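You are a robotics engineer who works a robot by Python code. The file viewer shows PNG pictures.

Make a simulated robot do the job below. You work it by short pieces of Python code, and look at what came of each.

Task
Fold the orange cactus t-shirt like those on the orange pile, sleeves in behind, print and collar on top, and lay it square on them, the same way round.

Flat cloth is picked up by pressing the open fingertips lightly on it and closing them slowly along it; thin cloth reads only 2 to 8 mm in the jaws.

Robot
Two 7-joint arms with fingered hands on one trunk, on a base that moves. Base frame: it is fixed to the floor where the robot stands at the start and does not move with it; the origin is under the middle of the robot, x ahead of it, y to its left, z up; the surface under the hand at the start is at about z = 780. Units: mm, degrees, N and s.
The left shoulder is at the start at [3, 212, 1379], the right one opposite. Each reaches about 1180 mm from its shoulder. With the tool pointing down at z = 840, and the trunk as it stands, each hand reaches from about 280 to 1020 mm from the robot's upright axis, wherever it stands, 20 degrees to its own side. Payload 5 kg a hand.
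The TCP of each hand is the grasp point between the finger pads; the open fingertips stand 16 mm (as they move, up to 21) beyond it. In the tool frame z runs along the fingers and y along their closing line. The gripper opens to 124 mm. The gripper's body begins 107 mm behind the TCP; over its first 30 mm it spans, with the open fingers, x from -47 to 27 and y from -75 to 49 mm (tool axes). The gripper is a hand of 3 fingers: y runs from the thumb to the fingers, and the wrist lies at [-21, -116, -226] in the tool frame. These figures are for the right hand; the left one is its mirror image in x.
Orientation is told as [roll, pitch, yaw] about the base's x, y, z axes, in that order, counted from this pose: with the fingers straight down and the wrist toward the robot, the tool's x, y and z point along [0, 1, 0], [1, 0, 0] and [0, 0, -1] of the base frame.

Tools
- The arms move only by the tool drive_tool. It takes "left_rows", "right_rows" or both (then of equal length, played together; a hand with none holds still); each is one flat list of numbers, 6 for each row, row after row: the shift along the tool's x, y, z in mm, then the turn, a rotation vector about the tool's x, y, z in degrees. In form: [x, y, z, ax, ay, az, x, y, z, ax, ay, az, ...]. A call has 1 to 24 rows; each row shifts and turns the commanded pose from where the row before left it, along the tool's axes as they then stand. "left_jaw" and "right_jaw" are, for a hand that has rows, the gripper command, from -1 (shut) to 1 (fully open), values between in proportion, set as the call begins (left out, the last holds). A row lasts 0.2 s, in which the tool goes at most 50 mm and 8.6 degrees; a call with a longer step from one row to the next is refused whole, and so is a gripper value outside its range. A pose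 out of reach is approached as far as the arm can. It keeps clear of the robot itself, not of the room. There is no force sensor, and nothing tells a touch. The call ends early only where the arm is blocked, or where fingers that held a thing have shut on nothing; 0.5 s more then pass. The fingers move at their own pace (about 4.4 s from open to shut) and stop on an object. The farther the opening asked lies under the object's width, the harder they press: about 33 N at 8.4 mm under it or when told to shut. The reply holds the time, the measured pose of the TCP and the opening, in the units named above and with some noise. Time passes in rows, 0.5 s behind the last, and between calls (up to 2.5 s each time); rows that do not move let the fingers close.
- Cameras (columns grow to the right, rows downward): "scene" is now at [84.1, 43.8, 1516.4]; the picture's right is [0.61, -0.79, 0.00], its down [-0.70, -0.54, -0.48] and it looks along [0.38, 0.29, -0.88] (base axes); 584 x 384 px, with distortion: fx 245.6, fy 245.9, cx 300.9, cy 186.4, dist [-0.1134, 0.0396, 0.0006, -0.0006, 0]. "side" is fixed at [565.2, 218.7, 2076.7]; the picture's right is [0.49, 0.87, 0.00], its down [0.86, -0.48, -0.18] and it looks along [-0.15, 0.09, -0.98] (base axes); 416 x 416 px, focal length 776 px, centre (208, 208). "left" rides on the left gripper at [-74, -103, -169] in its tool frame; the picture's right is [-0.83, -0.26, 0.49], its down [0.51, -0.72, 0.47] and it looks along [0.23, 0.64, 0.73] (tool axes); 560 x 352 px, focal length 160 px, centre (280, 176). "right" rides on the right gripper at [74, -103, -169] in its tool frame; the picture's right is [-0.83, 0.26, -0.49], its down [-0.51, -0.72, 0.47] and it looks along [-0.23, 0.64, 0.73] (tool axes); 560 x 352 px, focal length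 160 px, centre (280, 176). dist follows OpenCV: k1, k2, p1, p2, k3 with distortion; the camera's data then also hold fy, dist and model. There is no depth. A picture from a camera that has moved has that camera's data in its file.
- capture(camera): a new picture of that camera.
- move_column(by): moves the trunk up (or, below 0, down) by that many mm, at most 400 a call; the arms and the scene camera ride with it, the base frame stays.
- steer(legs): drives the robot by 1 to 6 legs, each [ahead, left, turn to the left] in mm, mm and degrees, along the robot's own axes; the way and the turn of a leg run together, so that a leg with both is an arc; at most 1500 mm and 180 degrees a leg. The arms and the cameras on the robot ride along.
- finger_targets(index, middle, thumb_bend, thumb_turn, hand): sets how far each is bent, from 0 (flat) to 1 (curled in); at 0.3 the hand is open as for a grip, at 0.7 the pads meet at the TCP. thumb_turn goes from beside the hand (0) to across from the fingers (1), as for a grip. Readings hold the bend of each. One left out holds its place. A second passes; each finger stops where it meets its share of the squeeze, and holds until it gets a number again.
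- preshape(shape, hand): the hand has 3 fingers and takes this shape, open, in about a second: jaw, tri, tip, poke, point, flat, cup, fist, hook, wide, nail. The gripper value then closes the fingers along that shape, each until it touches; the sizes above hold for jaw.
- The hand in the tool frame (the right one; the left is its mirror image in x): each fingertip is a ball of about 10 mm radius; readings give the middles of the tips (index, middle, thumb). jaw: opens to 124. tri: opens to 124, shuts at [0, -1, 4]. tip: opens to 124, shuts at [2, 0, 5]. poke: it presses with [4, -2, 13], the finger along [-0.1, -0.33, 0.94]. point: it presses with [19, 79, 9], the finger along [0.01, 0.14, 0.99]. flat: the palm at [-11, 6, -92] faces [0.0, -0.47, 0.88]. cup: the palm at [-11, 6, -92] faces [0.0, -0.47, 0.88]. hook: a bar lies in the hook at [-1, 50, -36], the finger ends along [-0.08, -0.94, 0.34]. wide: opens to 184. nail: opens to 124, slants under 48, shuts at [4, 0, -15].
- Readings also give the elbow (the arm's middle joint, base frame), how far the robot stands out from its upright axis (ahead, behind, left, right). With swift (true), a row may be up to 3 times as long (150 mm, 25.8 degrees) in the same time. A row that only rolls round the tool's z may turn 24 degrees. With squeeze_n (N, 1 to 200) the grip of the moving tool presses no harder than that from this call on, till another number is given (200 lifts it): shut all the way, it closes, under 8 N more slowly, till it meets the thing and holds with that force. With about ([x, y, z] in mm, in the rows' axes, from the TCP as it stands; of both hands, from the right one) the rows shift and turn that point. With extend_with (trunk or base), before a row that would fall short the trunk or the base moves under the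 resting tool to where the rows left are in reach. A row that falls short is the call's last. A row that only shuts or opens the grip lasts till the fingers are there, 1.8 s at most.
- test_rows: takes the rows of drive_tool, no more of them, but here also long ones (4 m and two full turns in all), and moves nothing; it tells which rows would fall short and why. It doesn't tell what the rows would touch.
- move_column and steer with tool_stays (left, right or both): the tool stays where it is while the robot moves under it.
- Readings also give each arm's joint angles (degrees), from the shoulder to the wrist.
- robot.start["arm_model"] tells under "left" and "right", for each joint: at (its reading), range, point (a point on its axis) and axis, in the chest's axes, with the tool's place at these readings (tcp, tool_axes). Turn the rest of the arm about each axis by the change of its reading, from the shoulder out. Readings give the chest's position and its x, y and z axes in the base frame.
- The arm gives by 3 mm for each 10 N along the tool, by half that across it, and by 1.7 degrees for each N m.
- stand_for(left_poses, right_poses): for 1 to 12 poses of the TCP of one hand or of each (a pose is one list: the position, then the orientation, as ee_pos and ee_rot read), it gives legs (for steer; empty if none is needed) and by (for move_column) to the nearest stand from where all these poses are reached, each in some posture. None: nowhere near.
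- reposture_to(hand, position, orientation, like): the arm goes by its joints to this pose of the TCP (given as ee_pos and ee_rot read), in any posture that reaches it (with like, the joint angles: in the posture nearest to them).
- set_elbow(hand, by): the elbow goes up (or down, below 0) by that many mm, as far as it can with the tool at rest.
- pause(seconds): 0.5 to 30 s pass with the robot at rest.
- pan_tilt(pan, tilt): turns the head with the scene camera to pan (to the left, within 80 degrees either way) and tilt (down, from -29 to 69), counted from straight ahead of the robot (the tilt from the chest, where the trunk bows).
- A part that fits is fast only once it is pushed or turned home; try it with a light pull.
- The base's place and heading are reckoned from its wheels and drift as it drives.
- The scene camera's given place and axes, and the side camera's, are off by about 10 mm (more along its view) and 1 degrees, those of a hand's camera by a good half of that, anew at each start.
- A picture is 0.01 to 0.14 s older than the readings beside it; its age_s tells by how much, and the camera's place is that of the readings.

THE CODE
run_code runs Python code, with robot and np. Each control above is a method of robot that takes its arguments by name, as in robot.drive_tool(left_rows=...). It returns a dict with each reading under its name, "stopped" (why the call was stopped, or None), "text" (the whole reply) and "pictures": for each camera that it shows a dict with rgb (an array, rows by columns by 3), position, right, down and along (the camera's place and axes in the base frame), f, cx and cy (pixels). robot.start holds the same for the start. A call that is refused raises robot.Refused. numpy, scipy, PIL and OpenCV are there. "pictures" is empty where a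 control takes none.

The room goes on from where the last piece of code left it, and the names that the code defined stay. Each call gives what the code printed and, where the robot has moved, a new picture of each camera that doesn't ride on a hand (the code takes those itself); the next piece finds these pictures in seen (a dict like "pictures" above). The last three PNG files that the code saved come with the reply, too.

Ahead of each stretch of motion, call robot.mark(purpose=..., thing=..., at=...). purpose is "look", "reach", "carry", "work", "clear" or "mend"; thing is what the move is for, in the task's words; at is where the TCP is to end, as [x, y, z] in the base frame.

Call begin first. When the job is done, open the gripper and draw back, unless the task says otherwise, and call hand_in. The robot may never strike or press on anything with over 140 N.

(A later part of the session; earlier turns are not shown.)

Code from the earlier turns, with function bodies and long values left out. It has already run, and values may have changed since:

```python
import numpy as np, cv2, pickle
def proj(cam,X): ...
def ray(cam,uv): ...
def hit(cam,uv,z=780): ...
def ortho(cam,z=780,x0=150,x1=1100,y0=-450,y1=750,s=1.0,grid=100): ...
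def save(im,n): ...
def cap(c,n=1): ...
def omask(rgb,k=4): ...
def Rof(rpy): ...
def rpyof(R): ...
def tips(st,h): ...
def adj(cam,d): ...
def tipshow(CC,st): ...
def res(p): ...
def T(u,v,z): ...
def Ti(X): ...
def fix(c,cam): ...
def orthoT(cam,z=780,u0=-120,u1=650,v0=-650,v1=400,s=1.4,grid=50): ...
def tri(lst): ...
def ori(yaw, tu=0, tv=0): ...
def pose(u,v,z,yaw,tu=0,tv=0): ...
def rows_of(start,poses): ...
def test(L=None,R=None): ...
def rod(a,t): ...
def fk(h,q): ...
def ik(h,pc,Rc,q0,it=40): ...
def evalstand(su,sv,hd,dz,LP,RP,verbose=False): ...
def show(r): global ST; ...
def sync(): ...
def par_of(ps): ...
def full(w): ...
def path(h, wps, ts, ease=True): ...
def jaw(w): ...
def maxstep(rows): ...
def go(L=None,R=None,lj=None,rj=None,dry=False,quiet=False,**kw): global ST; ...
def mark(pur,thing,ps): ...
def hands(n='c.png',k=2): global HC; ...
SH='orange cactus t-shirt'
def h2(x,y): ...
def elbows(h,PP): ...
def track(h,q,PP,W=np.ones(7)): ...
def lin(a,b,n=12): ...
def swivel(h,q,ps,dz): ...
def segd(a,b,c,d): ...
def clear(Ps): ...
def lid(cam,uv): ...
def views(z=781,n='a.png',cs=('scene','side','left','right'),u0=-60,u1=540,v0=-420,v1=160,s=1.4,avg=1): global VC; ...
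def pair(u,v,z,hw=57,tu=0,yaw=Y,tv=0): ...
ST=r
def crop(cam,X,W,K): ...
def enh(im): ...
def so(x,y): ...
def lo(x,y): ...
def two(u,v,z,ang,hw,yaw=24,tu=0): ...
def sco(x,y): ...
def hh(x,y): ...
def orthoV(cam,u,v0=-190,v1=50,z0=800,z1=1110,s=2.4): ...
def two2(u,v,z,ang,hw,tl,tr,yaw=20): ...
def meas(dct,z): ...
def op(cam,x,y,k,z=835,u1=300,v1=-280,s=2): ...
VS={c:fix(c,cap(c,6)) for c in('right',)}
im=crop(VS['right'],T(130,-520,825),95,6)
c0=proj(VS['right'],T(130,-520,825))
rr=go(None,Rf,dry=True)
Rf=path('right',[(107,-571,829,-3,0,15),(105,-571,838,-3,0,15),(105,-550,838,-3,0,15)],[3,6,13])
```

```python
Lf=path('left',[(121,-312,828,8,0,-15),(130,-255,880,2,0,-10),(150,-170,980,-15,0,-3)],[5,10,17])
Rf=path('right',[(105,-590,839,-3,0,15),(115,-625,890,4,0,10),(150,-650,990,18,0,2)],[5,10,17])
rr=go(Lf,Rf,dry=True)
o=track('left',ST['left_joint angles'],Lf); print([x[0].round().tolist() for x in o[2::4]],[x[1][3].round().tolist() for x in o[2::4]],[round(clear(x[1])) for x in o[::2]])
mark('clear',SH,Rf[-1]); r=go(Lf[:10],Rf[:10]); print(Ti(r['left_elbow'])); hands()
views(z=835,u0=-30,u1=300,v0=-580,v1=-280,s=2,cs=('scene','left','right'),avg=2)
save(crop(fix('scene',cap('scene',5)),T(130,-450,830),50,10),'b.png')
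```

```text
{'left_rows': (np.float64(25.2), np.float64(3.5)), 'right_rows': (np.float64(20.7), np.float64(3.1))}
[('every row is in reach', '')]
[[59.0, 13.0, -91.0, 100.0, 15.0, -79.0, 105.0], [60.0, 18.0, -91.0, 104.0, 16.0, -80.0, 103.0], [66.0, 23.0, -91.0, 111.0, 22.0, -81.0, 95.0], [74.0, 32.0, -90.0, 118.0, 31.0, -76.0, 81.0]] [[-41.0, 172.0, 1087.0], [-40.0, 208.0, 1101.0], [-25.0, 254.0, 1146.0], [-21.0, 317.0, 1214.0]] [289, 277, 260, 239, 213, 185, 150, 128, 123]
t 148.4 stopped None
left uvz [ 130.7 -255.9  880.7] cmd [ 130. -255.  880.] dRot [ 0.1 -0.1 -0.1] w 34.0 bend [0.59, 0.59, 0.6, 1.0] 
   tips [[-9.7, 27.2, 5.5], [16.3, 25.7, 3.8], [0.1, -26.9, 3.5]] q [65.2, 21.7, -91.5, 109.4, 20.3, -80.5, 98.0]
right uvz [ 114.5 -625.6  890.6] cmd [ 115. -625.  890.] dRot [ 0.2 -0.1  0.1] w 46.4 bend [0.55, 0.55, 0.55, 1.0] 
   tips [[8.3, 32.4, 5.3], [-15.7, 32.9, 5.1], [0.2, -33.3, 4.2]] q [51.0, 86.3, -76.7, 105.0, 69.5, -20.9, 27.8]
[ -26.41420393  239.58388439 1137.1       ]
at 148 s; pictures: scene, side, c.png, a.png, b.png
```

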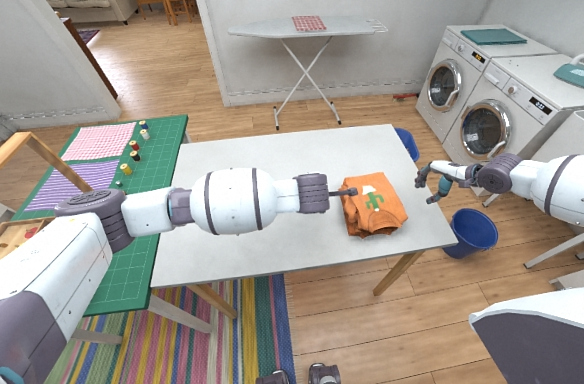

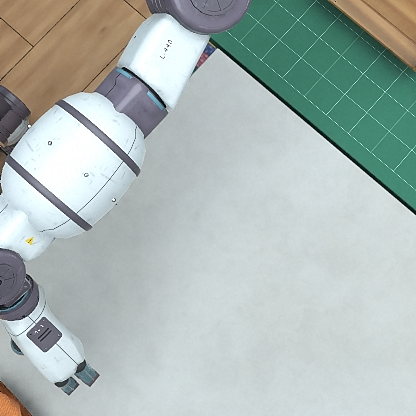

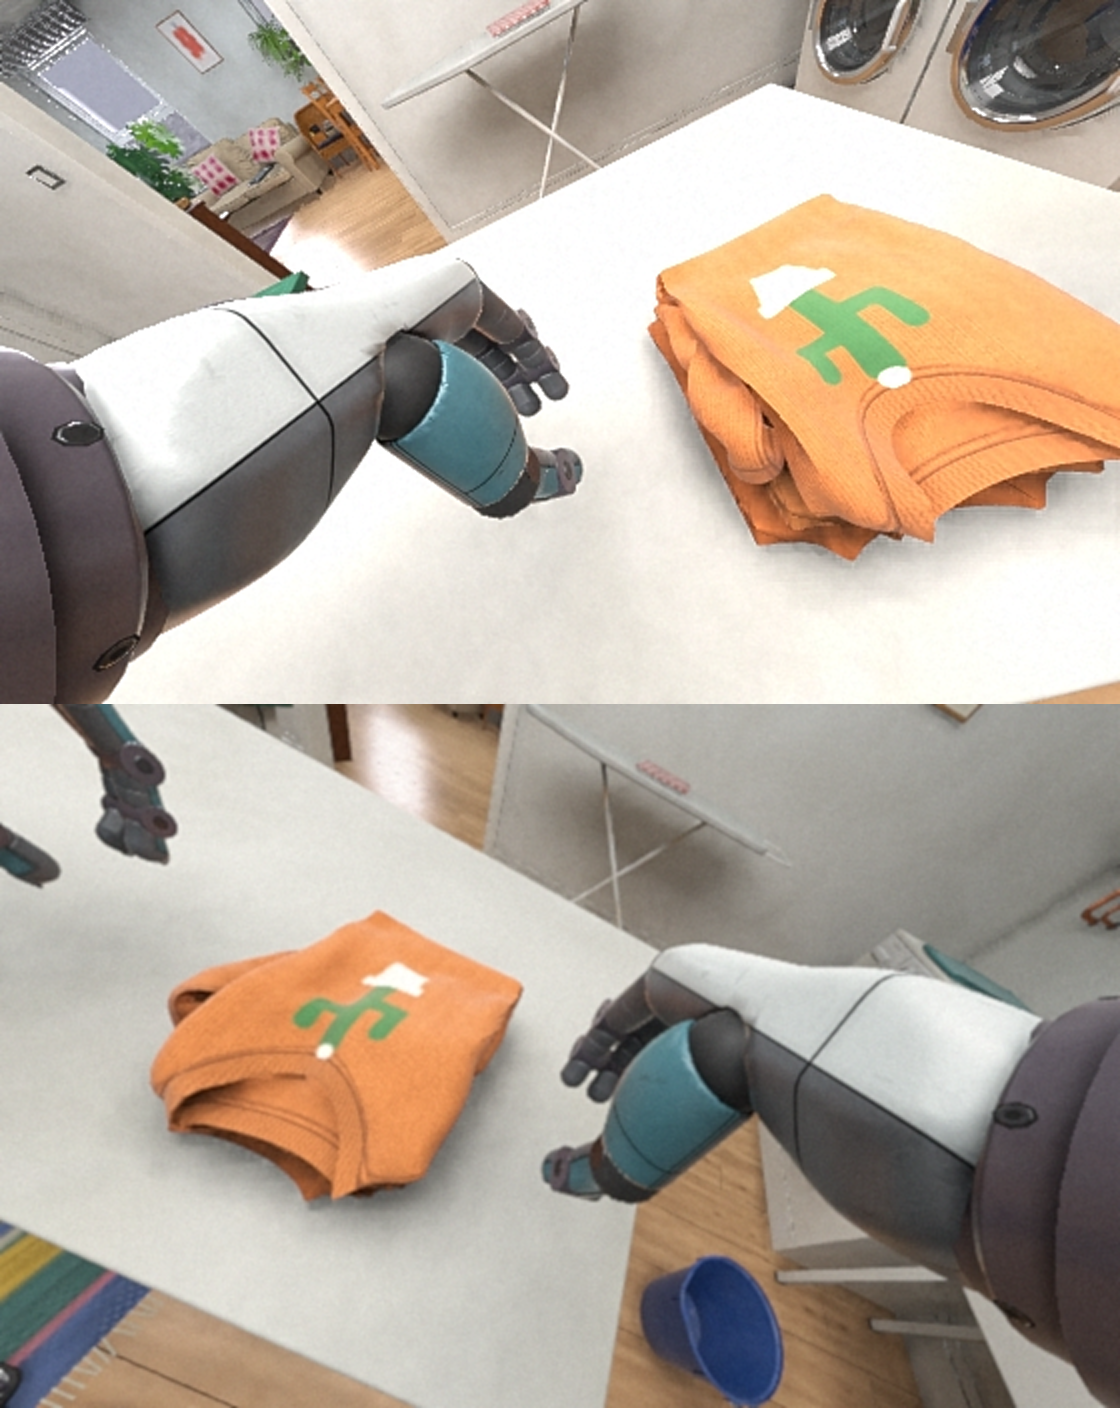

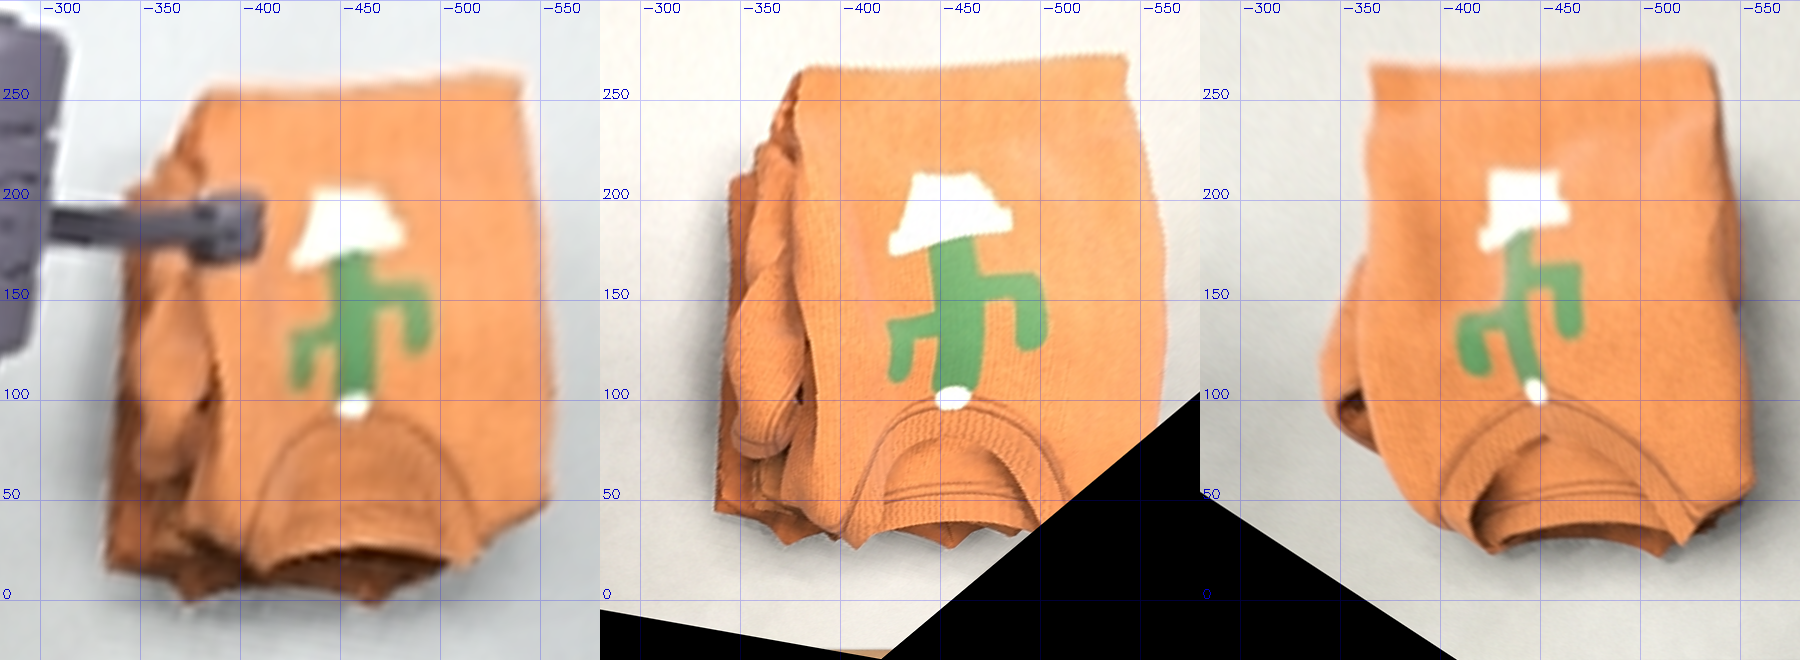

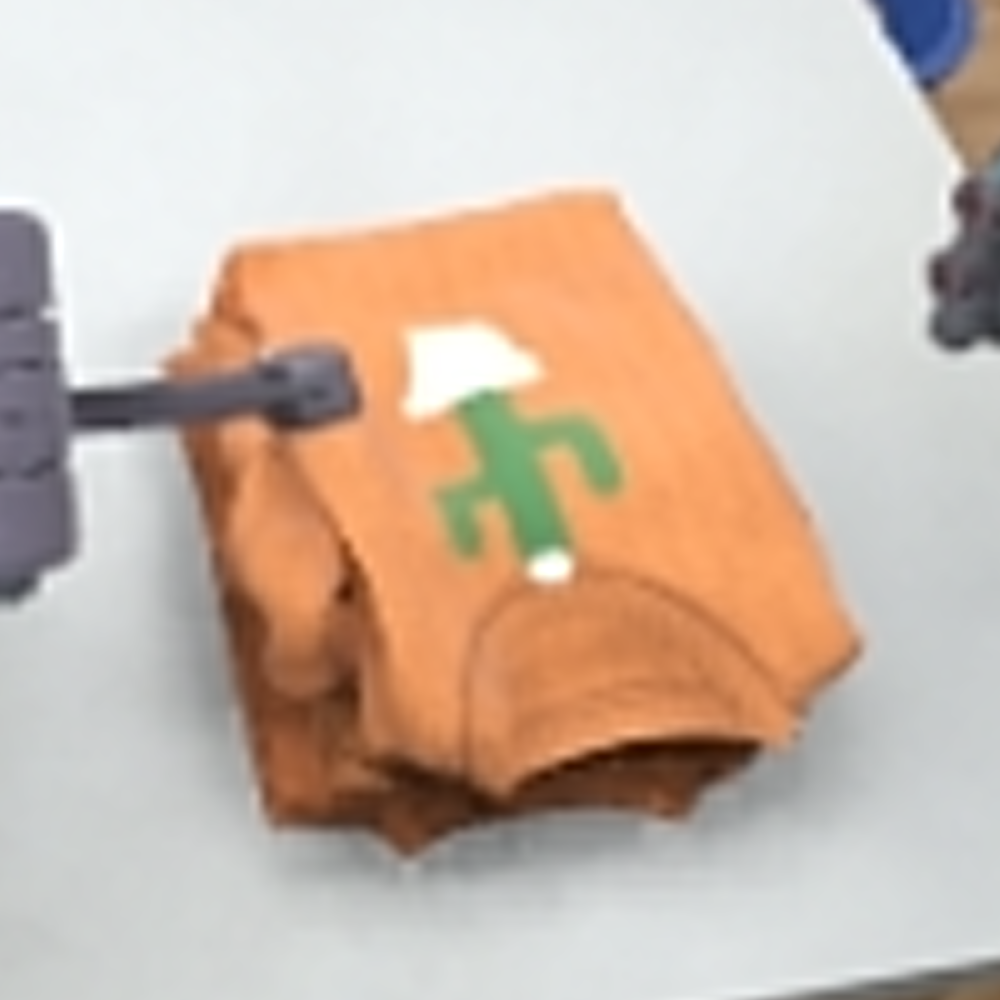

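```python
cl,cr,cs=VC['left'],VC['right'],VC['scene']
meas({'dot':((352,405),(952,397),(1537,392)),'armL':((300,381),(897,372),(1477,368)),'elbL':((290,332),(890,321),(1458,318)),'armR':((418,346),(1029,341),(1570,331)),'potL':((290,269),(891,252),(1481,251)),'colL':((260,572),(857,548),(1496,555)),'colR':((474,565),None,(1684,546)),'shR':((551,503),None,(1754,484)),'farL':((208,92),(805,67),(1371,64)),'farR':((523,75),(1127,56),(1708,54)),'rollEnd':((158,478),(762,457),(1368,444))},835)
cL=fix('left',cap('left',5)); cS=fix('side',cap('side',5))
save(np.hstack([enh(crop(cL,T(110,-375,835),75,6)),enh(orthoT(cS,z=832,u0=20,u1=245,v0=-450,v1=-300,s=4,grid=25))]),'a.png')
```

```text
dot [  99. -453.  840.] [[-0.6, -1.0], [1.3, 0.6], [-0.6, 1.9]]
armL [ 110. -426.  842.] [[-0.7, -1.1], [2.1, 0.7], [-0.5, 1.8]]
elbL [ 132. -420.  847.] [[-0.6, -1.1], [1.9, 1.1], [-0.4, 1.4]]
armR [ 119. -478.  856.] [[-0.7, -1.2], [2.1, 0.5], [-0.7, 2.2]]
potL [ 169. -424.  838.] [[-0.4, -1.3], [1.3, 1.2], [-0.7, 1.3]]
colL [  24. -417.  817.] [[-0.2, -0.4], [1.3, 1.6], [0.8, 0.4]]
colR [  25. -521.  826.] [[-0.6, -0.8], [-0.8, 3.0]]
shR [  55. -558.  830.] [[-0.7, -1.0], [-0.8, 3.3]]
farL [ 249. -379.  849.] [[-0.4, -1.2], [1.5, 0.7], [-1.0, 0.8]]
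farR [ 261. -536.  843.] [[-0.6, -0.9], [2.0, 0.3], [-0.4, 0.8]]
rollEnd [  73. -362.  829.] [[-0.4, -2.1], [-0.7, 0.2], [-3.3, 4.9]]
at 148 s; pictures: a.png
```

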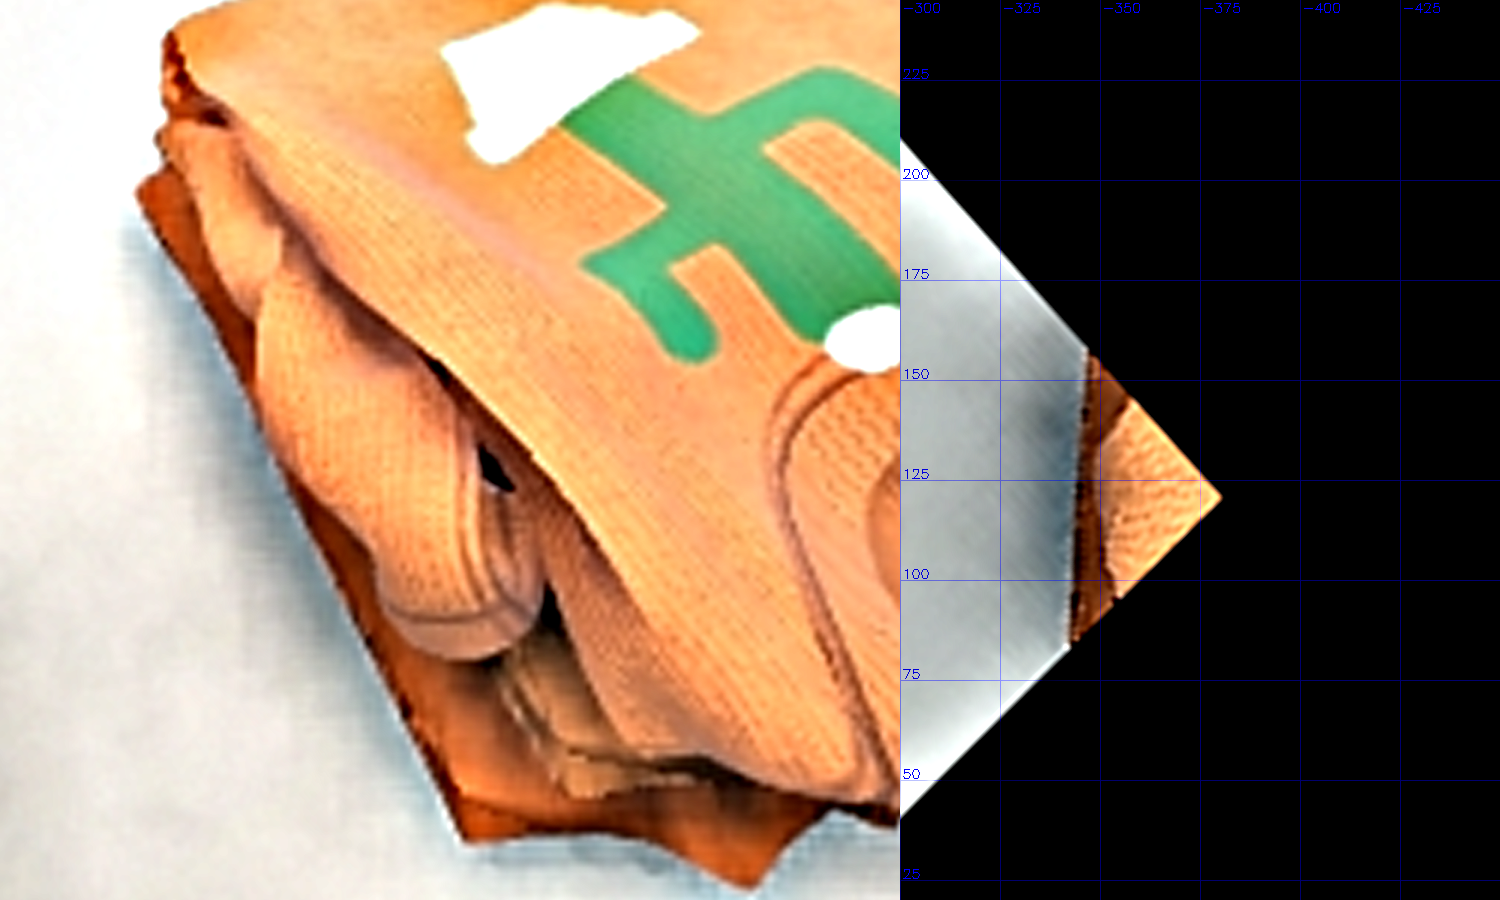

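```python
Lf=path('left',[(112,-335,895,-55,0,-12),(106,-373,872,-90,0,-12),(106,-374,842,-90,0,-12)],[9,16,22])
rr=go(Lf,None,dry=True)
o=track('left',ST['left_joint angles'],Lf); print([x[0].round().tolist() for x in o[2::4]],[x[1][3].round().tolist() for x in o[2::4]],[round(clear(x[1])) for x in o[::2]])
if 'short' not in rr['text']:
    mark('mend',SH+', top layer',Lf[-1]); r=go(Lf,None,55); print(Ti(r['left_elbow']),[Ti(t).round() for t in tips(ST,'left')]); hands()
    views(z=835,u0=-30,u1=300,v0=-580,v1=-280,s=2,cs=('scene','left','right'),avg=2)
```

```text
{'left_rows': (np.float64(12.5), np.float64(8.4))}
[('every row is in reach', '')]
[[67.0, 23.0, -93.0, 110.0, 20.0, -72.0, 91.0], [74.0, 23.0, -100.0, 107.0, 26.0, -47.0, 69.0], [85.0, 18.0, -113.0, 100.0, 41.0, -23.0, 47.0], [100.0, 4.0, -134.0, 92.0, 52.0, 4.0, 38.0], [98.0, 3.0, -135.0, 89.0, 52.0, 6.0, 38.0]] [[-21.0, 247.0, 1149.0], [1.0, 249.0, 1194.0], [39.0, 212.0, 1271.0], [65.0, 104.0, 1378.0], [65.0, 94.0, 1364.0]] [198, 191, 185, 190, 209, 248, 325, 394, 399, 395, 392]
t 153.2 stopped None
left uvz [ 106.5 -375.   842.6] cmd [ 106. -374.  842.] dRot [-0.1  0.1  0. ] w 53.6 bend [0.52, 0.52, 0.54, 1.0] 
   tips [[-9.3, 37.4, 4.5], [16.1, 37.0, 4.2], [1.0, -38.2, 2.8]] q [97.2, 2.1, -136.0, 88.1, 53.5, 6.4, 35.5]
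right uvz [ 114.8 -625.5  890.9] cmd [ 115. -625.  890.] dRot [ 0.3 -0.1  0.1] w 46.4 bend [0.55, 0.55, 0.55, 1.0] 
   tips [[8.3, 32.4, 5.3], [-15.7, 32.9, 5.1], [0.2, -33.3, 4.2]] q [51.0, 86.3, -76.6, 105.1, 69.4, -21.0, 27.9]
[  63.93211543   89.50876127 1355.1       ] [array([  97., -413.,  846.]), array([ 123., -412.,  846.]), array([ 107., -338.,  832.])]
at 153 s; pictures: scene, side, c.png, a.png
```

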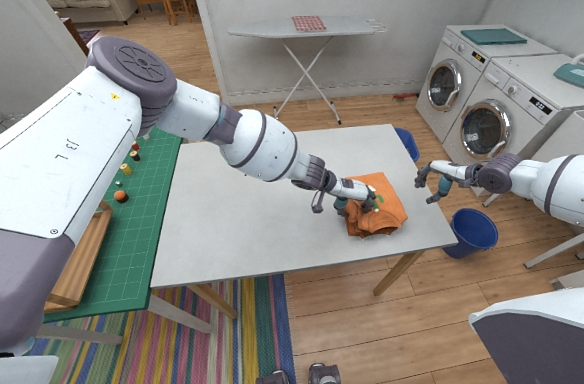

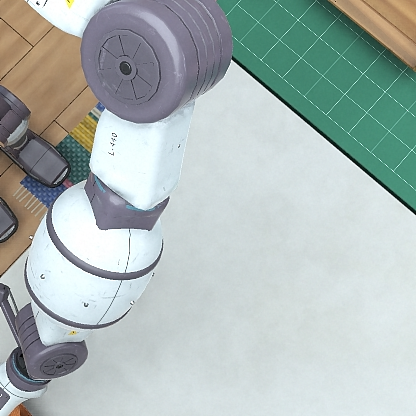

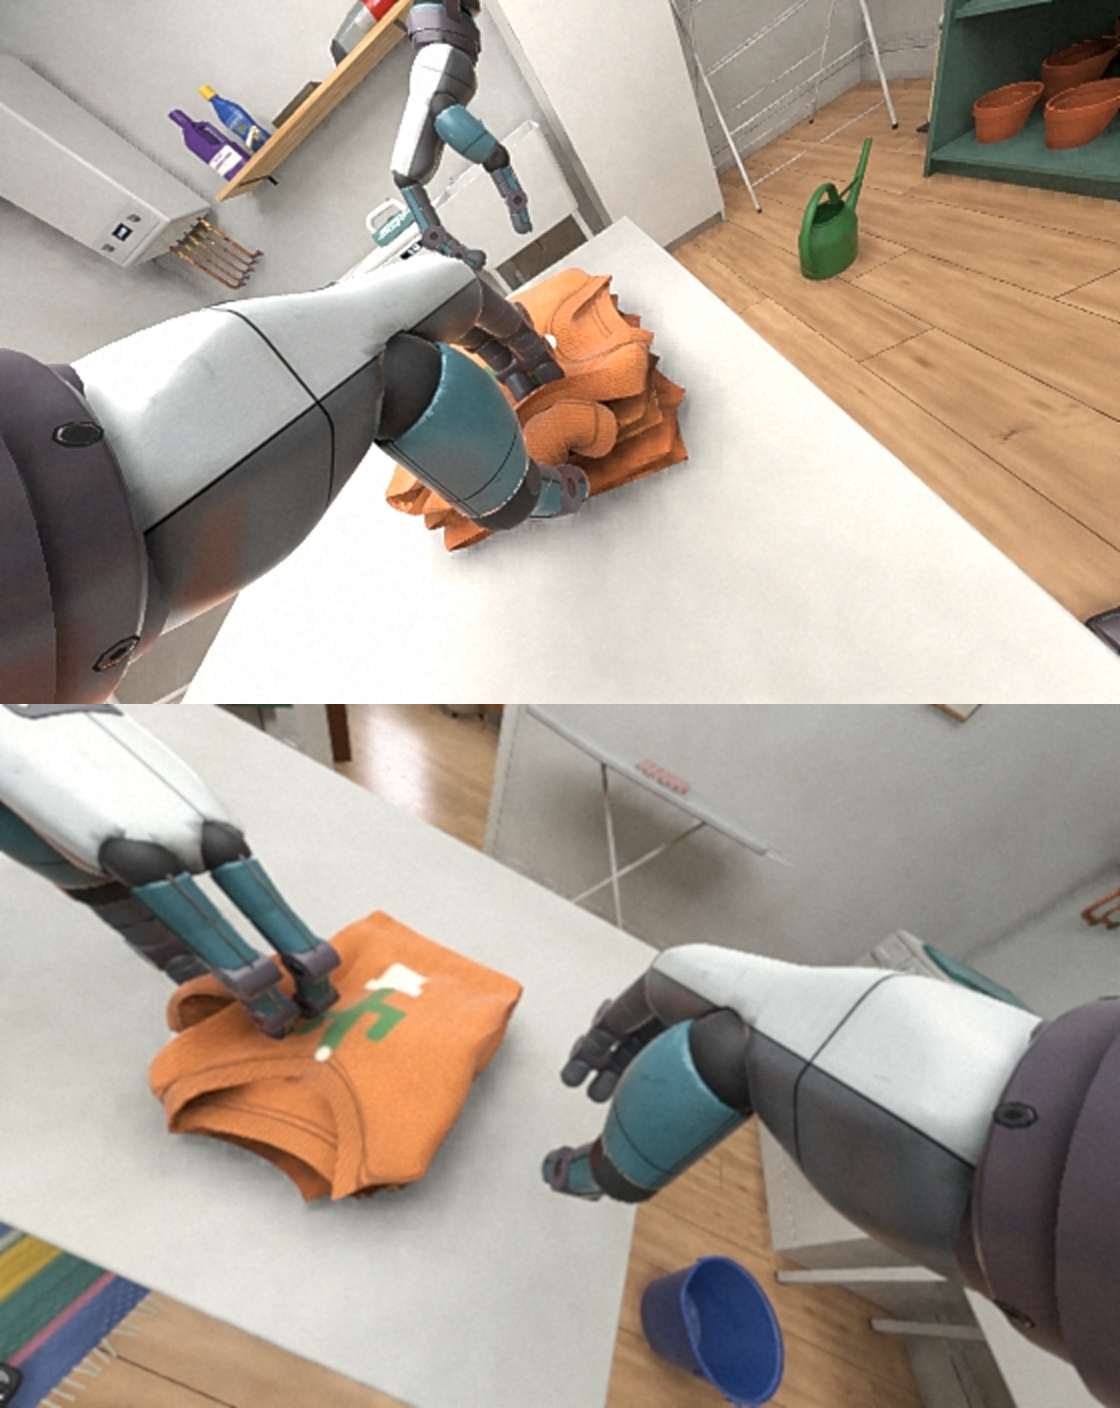

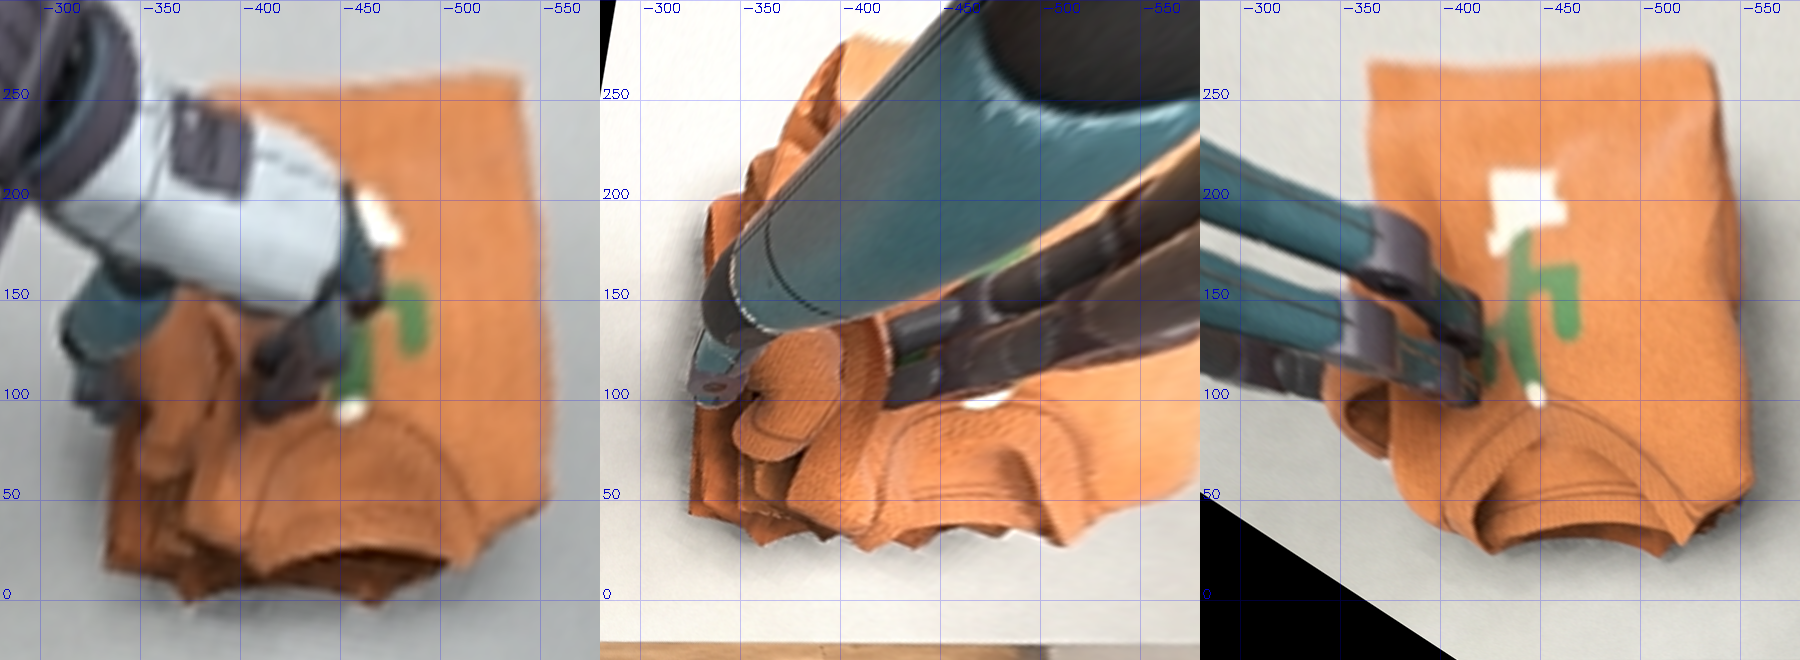

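```python
Lf=path('left',[(106,-365,843.5,-90,0,-12),(106,-365,843.5,-90,0,-12)],[5,6],ease=False)
mark('mend',SH+', top layer',Lf[-1]); r=go(Lf,None,31); print([Ti(t).round() for t in tips(ST,'left')]); hands()
views(z=835,u0=-30,u1=300,v0=-580,v1=-280,s=2,cs=('scene','left','right'),avg=2)
```

```text
t 154.9 stopped None
left uvz [ 106.7 -366.   844.7] cmd [ 106.  -365.   843.5] dRot [-0.1  0.1  0. ] w 19.6 bend [0.68, 0.65, 0.64, 1.0] 
   tips [[-7.4, 14.5, 4.0], [16.0, 18.1, 4.1], [-0.8, -13.2, 1.8]] q [97.5, 3.1, -136.1, 89.0, 53.2, 6.4, 35.2]
right uvz [ 114.9 -625.5  891. ] cmd [ 115. -625.  890.] dRot [ 0.3 -0.1  0.1] w 46.4 bend [0.55, 0.55, 0.55, 1.0] 
   tips [[8.3, 32.4, 5.3], [-15.7, 32.9, 5.1], [0.2, -33.3, 4.2]] q [51.0, 86.3, -76.6, 105.1, 69.4, -20.9, 27.9]
[array([  99., -381.,  844.]), array([ 123., -385.,  844.]), array([ 106., -353.,  840.])]
at 156 s; pictures: scene, side, c.png, a.png
```

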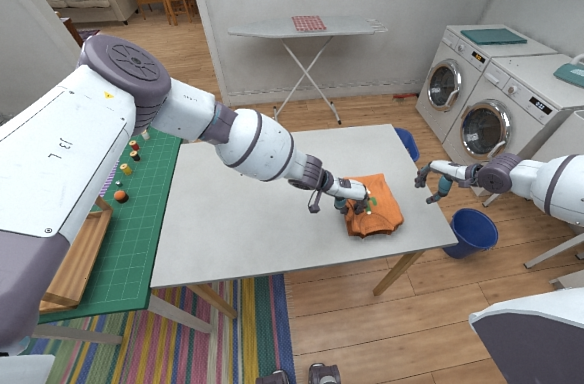

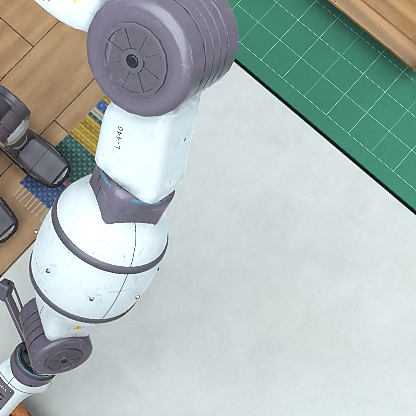

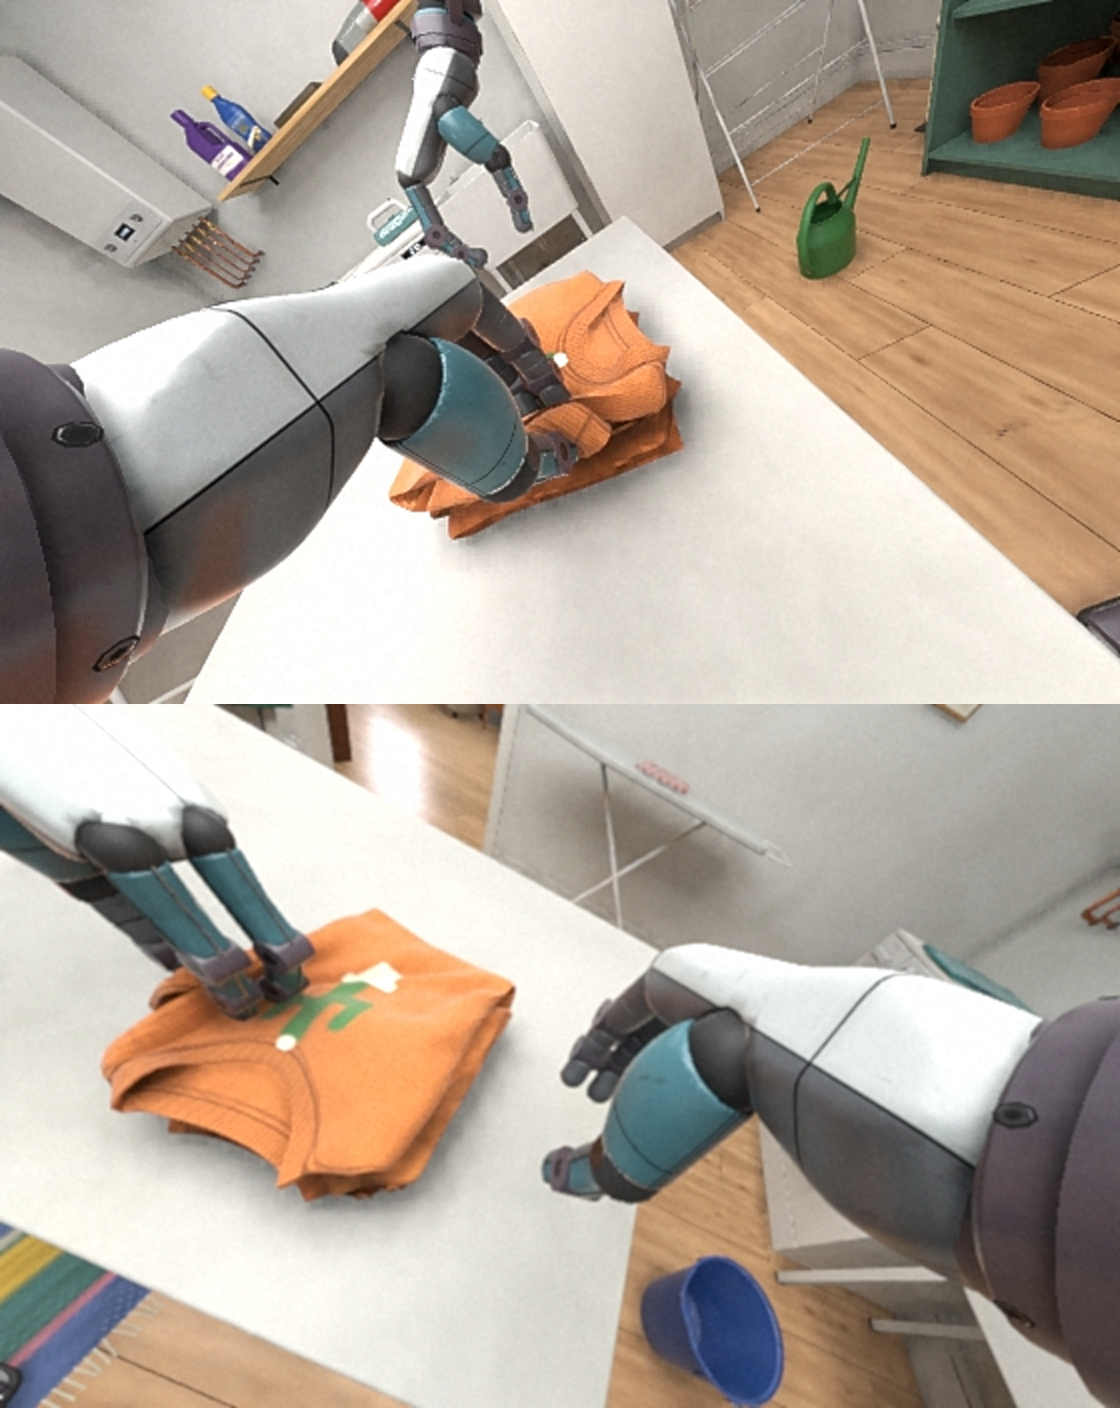

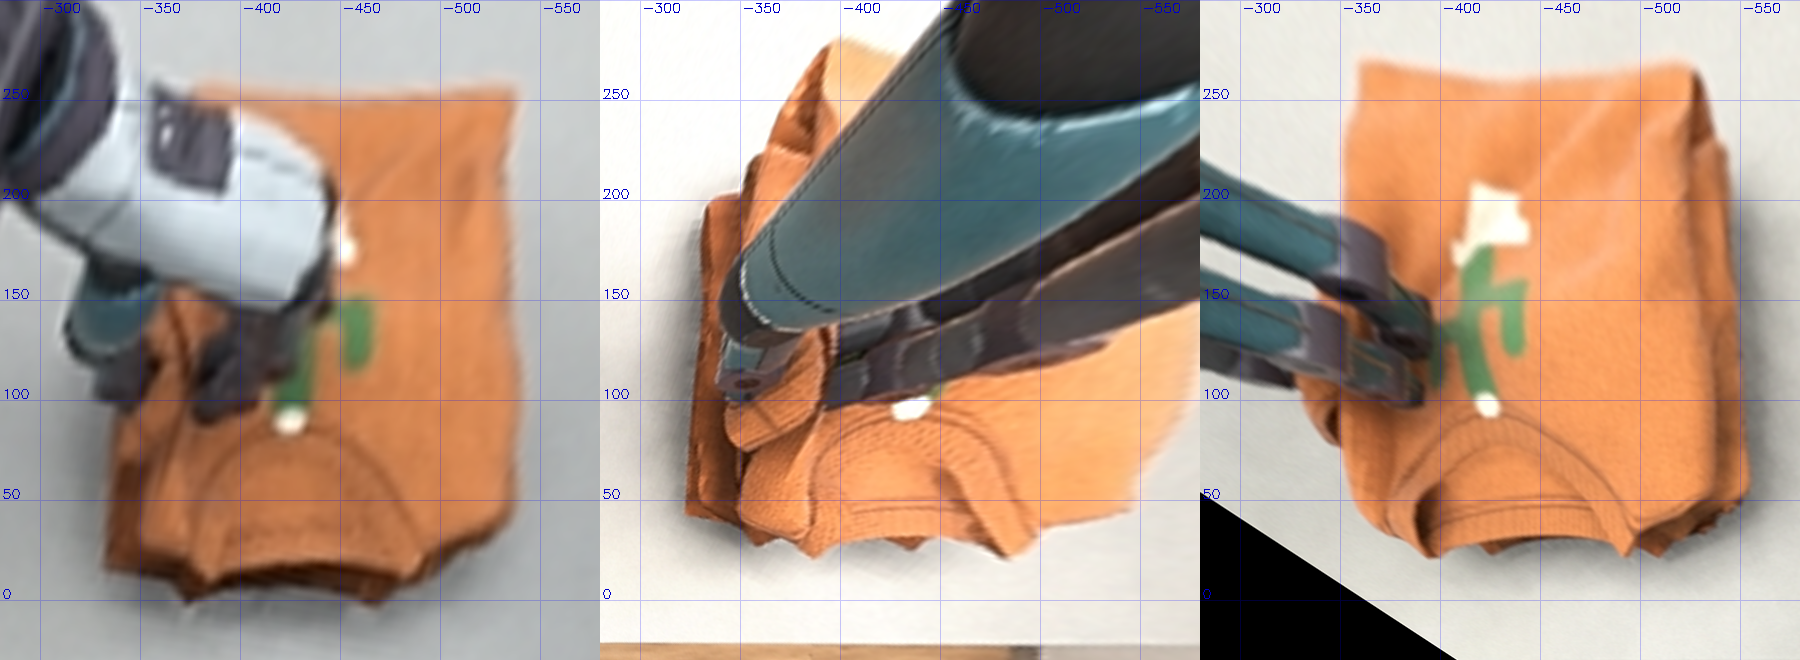

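```python
import inspect
print({k:v for k,v in ST.items() if k not in('pictures','text')})
hands()
```

```text
{'stopped': None, 'time_s': 154.9, 'left_ee_pos': [466.0, -106.9, 844.7], 'left_ee_rot': [-0.1, -12.1, -71.6], 'left_grip_width': 19.6, 'left_shape': 'jaw', 'left_bend': [0.68, 0.65, 0.64, 1.0], 'left_fingertips': [[-7.4, 14.5, 4.0], [16.0, 18.1, 4.1], [-0.8, -13.2, 1.8]], 'left_joint angles': [97.5, 3.1, -136.1, 89.0, 53.2, 6.4, 35.2], 'left_elbow': [280.0, 320.1, 1358.0], 'right_ee_pos': [555.5, -350.6, 891.0], 'right_ee_rot': [10.3, -0.8, 22.4], 'right_grip_width': 46.4, 'right_shape': 'jaw', 'right_bend': [0.55, 0.55, 0.55, 1.0], 'right_fingertips': [[8.3, 32.4, 5.3], [-15.7, 32.9, 5.1], [0.2, -33.3, 4.2]], 'right_joint angles': [51.0, 86.3, -76.6, 105.1, 69.4, -20.9, 27.9], 'right_elbow': [158.1, -668.9, 1337.1], "left joints allow a turn about the tool's z of": [120.0, -180.0], 'trunk travel left (down, up)': [-563.0, 0.0], 'robot x, y, heading': [-111.0, -38.4, 18.5], 'stands out': [640.0, 260.0, 300.0, 760.0], 'chest position': [-126.7, -39.7, 1380.9], 'chest axes': [[0.9421, 0.3134, -0.1196], [-0.3157, 0.9489, 0.0], [0.1135, 0.0377, 0.9928]], 'head pan, tilt': [-8.0, 52.1]}
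at 156 s; pictures: c.png
```

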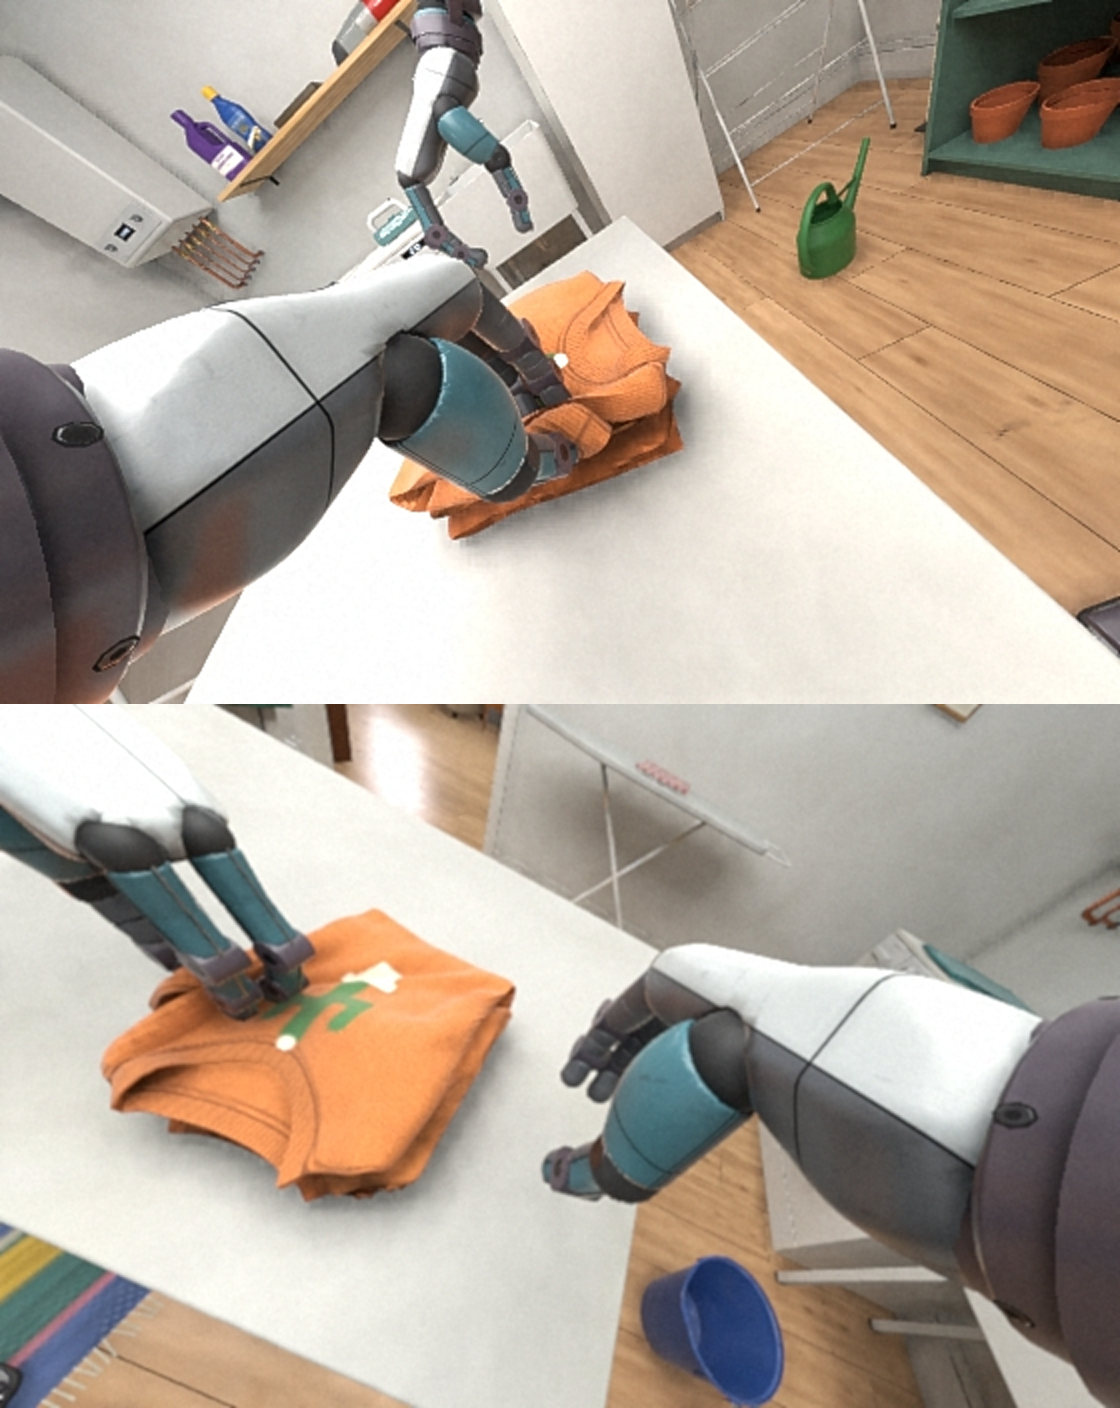

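```python
L=path('left',[(106,-370,844,-90,0,-12),(106,-370,846,-90,0,-12),(106,-368,895,-90,0,-12)],[5,6,12])
rr=go(L=L,dry=True)
if 'short' not in rr['text']:
    mark('clear',SH,L[-1])
    r=go(L=L,lj=46)
    print([Ti(x).round() for x in tips(ST,'left')])
    hands()
    views(z=835,u0=-40,u1=300,v0=-620,v1=-280,s=2,avg=3)
```

```text
{'left_rows': (np.float64(11.4), np.float64(0.0))}
[('every row is in reach', '')]
t 159.0 stopped None
left uvz [ 106.4 -368.5  895.6] cmd [ 106. -368.  895.] dRot [-0.1  0.1  0. ] w 46.4 bend [0.55, 0.55, 0.55, 1.0] 
   tips [[-8.8, 33.0, 4.5], [15.1, 32.5, 5.4], [-0.1, -33.0, 3.4]] q [103.1, 3.3, -135.9, 93.1, 54.3, 6.0, 37.9]
right uvz [ 114.9 -625.4  890.9] cmd [ 115. -625.  890.] dRot [ 0.3 -0.1  0.1] w 46.4 bend [0.55, 0.55, 0.55, 1.0] 
   tips [[8.3, 32.4, 5.3], [-15.7, 32.9, 5.1], [0.2, -33.3, 4.2]] q [51.0, 86.3, -76.6, 105.1, 69.4, -20.9, 27.9]
[array([  98., -402.,  898.]), array([ 122., -401.,  897.]), array([ 106., -337.,  885.])]
at 159 s; pictures: scene, side, c.png, a.png
```

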